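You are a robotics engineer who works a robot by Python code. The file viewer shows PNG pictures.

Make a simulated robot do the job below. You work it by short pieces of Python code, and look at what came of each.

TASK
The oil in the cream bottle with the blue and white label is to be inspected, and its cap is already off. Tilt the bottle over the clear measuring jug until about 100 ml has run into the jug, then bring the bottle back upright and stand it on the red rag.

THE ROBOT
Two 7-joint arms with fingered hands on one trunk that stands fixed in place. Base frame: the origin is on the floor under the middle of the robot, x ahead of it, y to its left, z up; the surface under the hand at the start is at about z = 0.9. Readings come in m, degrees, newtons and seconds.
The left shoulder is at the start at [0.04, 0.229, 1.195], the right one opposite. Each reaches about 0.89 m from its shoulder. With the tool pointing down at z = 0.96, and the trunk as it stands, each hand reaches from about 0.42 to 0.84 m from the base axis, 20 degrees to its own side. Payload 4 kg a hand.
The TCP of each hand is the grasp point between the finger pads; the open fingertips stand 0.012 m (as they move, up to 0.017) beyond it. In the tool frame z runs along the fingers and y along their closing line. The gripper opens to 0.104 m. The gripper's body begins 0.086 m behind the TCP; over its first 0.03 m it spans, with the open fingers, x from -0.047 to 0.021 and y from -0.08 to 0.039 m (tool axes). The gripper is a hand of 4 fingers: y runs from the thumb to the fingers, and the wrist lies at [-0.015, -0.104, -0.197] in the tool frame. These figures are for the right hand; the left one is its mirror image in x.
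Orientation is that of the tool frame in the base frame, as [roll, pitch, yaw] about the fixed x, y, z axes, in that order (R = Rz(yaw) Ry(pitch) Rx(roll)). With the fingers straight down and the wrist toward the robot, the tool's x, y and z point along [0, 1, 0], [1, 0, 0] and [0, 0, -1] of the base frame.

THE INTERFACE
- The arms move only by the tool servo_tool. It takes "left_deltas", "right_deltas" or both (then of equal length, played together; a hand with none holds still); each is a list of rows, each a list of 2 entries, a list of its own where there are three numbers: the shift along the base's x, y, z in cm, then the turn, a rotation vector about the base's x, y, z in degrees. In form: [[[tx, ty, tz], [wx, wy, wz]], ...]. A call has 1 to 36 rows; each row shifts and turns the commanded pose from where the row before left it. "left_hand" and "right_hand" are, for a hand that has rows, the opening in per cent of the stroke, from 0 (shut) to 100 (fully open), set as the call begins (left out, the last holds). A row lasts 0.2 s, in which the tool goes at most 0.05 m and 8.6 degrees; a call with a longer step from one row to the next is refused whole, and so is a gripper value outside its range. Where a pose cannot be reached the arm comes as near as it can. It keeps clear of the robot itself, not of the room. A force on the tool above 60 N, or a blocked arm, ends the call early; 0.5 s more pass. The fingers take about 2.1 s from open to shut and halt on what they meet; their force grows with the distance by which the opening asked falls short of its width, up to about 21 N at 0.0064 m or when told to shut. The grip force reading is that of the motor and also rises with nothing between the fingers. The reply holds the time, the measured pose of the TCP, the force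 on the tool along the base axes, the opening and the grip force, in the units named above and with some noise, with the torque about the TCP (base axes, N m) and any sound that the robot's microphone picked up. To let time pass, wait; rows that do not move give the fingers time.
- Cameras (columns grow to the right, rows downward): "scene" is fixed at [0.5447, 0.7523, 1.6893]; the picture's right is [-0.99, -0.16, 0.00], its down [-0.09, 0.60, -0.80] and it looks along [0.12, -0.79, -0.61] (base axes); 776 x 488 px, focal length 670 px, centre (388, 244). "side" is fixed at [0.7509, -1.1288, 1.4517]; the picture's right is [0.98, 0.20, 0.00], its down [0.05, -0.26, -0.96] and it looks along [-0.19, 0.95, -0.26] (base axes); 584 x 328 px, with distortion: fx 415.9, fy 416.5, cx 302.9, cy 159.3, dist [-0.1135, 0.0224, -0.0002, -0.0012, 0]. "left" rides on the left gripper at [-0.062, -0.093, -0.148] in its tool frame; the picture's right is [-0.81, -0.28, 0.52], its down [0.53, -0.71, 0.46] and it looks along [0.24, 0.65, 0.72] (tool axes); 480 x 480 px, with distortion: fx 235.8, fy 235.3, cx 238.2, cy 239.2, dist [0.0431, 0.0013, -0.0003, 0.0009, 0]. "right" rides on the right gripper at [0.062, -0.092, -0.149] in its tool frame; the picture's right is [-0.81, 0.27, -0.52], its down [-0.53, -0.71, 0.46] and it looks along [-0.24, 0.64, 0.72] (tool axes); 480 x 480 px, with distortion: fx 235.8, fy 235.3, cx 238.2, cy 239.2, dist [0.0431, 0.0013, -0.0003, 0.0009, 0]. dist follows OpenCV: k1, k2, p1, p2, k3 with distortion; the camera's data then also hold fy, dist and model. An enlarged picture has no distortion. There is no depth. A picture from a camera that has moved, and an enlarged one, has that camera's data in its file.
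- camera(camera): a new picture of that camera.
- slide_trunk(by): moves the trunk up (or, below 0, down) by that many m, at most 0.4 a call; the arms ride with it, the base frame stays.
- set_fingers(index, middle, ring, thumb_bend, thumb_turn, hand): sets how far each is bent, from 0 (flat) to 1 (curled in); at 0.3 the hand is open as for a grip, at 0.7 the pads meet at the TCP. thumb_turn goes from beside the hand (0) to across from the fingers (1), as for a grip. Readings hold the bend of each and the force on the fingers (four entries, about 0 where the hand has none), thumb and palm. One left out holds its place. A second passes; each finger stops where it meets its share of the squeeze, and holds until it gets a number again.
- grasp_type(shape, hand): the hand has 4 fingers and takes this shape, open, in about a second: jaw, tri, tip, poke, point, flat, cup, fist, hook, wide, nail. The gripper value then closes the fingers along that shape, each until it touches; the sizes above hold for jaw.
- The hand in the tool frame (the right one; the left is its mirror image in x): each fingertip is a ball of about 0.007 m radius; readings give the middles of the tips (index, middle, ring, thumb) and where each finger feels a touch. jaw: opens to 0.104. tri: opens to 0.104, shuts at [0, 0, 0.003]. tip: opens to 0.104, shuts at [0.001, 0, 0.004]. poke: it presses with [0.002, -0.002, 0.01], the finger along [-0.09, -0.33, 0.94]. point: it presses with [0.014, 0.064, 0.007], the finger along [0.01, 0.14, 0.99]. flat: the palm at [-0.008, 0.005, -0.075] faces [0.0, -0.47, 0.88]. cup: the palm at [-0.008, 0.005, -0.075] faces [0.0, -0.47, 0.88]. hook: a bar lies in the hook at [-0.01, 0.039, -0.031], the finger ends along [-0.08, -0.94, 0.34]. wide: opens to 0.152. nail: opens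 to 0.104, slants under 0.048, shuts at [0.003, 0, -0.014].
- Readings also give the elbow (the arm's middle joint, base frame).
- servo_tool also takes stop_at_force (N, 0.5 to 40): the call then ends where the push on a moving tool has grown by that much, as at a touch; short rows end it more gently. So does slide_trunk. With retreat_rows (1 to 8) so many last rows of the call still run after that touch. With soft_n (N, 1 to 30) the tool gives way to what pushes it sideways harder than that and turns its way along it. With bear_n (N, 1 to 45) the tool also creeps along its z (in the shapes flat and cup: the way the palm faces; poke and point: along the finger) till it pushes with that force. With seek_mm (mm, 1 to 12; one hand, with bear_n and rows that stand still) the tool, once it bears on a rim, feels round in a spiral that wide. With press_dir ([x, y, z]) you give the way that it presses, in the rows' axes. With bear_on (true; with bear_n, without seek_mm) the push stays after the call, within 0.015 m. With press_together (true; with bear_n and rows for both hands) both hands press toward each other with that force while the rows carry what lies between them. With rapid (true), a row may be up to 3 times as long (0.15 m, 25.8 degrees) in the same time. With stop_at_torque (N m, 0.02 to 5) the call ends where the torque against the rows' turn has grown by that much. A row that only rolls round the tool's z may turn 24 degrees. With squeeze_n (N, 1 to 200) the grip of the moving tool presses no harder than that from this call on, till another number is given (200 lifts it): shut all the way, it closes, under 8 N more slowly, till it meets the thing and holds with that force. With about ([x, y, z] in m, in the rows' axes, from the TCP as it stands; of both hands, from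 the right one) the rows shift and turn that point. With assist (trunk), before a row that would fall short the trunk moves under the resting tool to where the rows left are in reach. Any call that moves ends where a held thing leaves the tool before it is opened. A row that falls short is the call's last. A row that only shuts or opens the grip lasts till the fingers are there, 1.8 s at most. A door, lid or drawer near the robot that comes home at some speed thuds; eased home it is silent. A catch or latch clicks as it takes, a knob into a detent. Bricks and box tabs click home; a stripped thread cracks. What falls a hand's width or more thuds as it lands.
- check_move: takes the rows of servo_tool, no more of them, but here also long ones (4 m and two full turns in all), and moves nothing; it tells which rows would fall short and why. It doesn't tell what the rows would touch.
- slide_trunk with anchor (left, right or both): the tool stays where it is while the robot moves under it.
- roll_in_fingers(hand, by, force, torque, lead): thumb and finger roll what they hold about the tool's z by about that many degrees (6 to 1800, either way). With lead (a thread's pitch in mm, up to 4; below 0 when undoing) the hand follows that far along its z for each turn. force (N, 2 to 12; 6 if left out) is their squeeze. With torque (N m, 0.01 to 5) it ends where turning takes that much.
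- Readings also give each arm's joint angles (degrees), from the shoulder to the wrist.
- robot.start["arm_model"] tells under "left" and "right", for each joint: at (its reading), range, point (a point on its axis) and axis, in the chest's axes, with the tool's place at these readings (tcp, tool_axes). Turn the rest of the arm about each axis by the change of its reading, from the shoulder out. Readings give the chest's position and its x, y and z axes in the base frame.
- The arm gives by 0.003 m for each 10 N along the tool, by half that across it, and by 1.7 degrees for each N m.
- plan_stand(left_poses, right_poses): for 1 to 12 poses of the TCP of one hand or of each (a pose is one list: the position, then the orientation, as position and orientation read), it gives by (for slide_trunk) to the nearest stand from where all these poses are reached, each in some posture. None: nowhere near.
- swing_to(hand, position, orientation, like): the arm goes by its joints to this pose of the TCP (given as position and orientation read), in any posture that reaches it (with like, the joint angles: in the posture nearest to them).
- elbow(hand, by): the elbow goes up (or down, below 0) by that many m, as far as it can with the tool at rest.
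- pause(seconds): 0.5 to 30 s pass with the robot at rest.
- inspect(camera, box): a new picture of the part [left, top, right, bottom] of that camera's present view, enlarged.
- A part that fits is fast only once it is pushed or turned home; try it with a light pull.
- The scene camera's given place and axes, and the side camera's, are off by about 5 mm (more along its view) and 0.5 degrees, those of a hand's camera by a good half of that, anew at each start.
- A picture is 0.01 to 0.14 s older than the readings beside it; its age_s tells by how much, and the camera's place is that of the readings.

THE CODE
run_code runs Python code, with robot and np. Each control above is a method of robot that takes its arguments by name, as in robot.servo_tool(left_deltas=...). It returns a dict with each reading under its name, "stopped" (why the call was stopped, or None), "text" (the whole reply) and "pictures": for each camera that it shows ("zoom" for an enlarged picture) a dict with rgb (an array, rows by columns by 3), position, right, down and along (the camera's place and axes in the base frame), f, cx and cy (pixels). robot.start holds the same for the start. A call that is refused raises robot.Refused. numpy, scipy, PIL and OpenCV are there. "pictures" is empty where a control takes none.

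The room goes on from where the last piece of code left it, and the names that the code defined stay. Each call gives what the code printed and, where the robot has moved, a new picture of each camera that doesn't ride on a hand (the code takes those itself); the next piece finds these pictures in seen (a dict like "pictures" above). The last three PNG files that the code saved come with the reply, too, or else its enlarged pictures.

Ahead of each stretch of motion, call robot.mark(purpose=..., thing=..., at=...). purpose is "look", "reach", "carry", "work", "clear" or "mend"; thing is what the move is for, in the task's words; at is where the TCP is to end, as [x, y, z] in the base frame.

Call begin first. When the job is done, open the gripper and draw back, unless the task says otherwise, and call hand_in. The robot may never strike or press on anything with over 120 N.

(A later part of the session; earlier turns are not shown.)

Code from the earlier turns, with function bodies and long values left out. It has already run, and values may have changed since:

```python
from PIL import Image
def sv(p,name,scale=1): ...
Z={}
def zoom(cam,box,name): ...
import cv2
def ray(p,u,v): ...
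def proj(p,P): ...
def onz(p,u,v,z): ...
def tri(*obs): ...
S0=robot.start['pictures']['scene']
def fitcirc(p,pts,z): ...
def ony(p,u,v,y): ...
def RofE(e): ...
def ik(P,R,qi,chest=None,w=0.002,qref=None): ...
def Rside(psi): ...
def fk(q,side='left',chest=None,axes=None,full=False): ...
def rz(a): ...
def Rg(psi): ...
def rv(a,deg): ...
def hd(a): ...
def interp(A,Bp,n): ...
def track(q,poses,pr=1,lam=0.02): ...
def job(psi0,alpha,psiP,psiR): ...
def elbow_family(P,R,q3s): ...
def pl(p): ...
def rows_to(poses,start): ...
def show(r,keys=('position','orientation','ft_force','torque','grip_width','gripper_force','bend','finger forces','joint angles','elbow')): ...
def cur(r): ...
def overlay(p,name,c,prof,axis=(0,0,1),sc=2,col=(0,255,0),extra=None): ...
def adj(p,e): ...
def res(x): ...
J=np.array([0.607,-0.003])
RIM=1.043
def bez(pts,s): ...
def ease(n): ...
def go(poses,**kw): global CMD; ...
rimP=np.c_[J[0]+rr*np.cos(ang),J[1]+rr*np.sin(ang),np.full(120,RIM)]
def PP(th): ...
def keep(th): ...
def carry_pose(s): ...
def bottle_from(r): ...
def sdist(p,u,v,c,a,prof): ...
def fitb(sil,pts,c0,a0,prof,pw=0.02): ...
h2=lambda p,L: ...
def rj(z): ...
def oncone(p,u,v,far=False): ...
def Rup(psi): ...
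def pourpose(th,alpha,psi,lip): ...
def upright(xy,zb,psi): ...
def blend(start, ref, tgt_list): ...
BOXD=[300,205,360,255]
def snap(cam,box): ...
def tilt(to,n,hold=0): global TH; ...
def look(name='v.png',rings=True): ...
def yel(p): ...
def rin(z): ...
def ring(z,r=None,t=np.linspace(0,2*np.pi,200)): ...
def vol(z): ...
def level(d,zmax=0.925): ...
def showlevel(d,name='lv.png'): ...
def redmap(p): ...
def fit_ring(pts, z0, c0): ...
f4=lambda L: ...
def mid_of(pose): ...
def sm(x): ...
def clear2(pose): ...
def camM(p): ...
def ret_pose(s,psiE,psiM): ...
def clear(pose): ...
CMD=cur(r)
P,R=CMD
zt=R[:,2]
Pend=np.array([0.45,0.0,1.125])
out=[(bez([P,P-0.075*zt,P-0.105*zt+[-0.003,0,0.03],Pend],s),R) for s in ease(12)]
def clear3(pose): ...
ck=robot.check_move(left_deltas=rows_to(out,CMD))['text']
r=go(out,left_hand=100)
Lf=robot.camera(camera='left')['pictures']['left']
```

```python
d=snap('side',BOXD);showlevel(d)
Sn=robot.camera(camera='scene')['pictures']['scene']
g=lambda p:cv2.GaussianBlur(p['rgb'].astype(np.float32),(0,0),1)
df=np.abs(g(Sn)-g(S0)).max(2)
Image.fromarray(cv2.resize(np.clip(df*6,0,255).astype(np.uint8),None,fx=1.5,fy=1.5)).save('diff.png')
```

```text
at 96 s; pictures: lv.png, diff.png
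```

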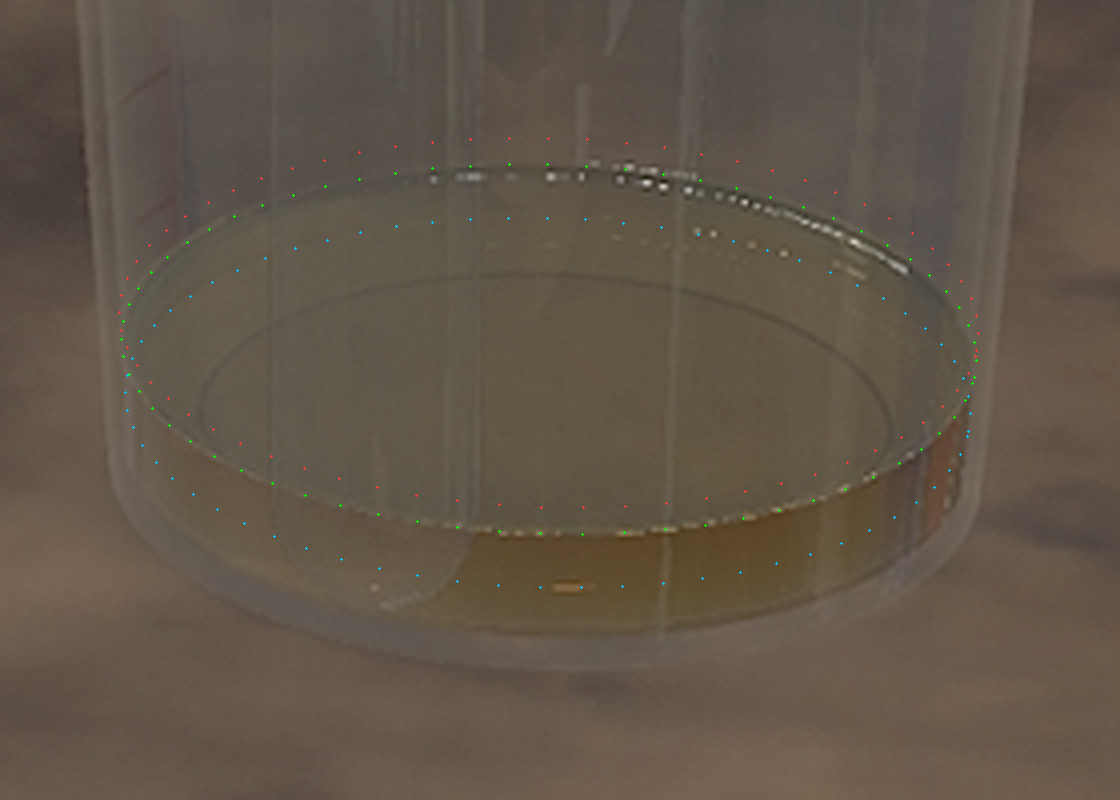

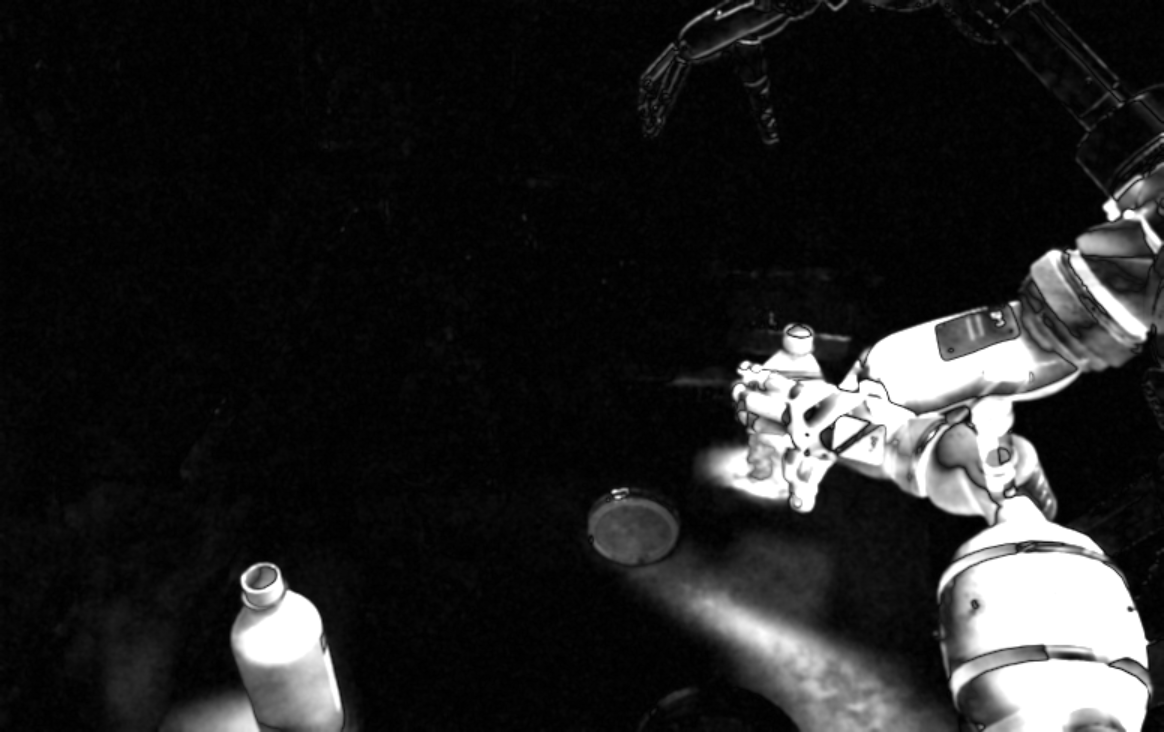

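Request:
hand_in()

```text
Handed in.
```

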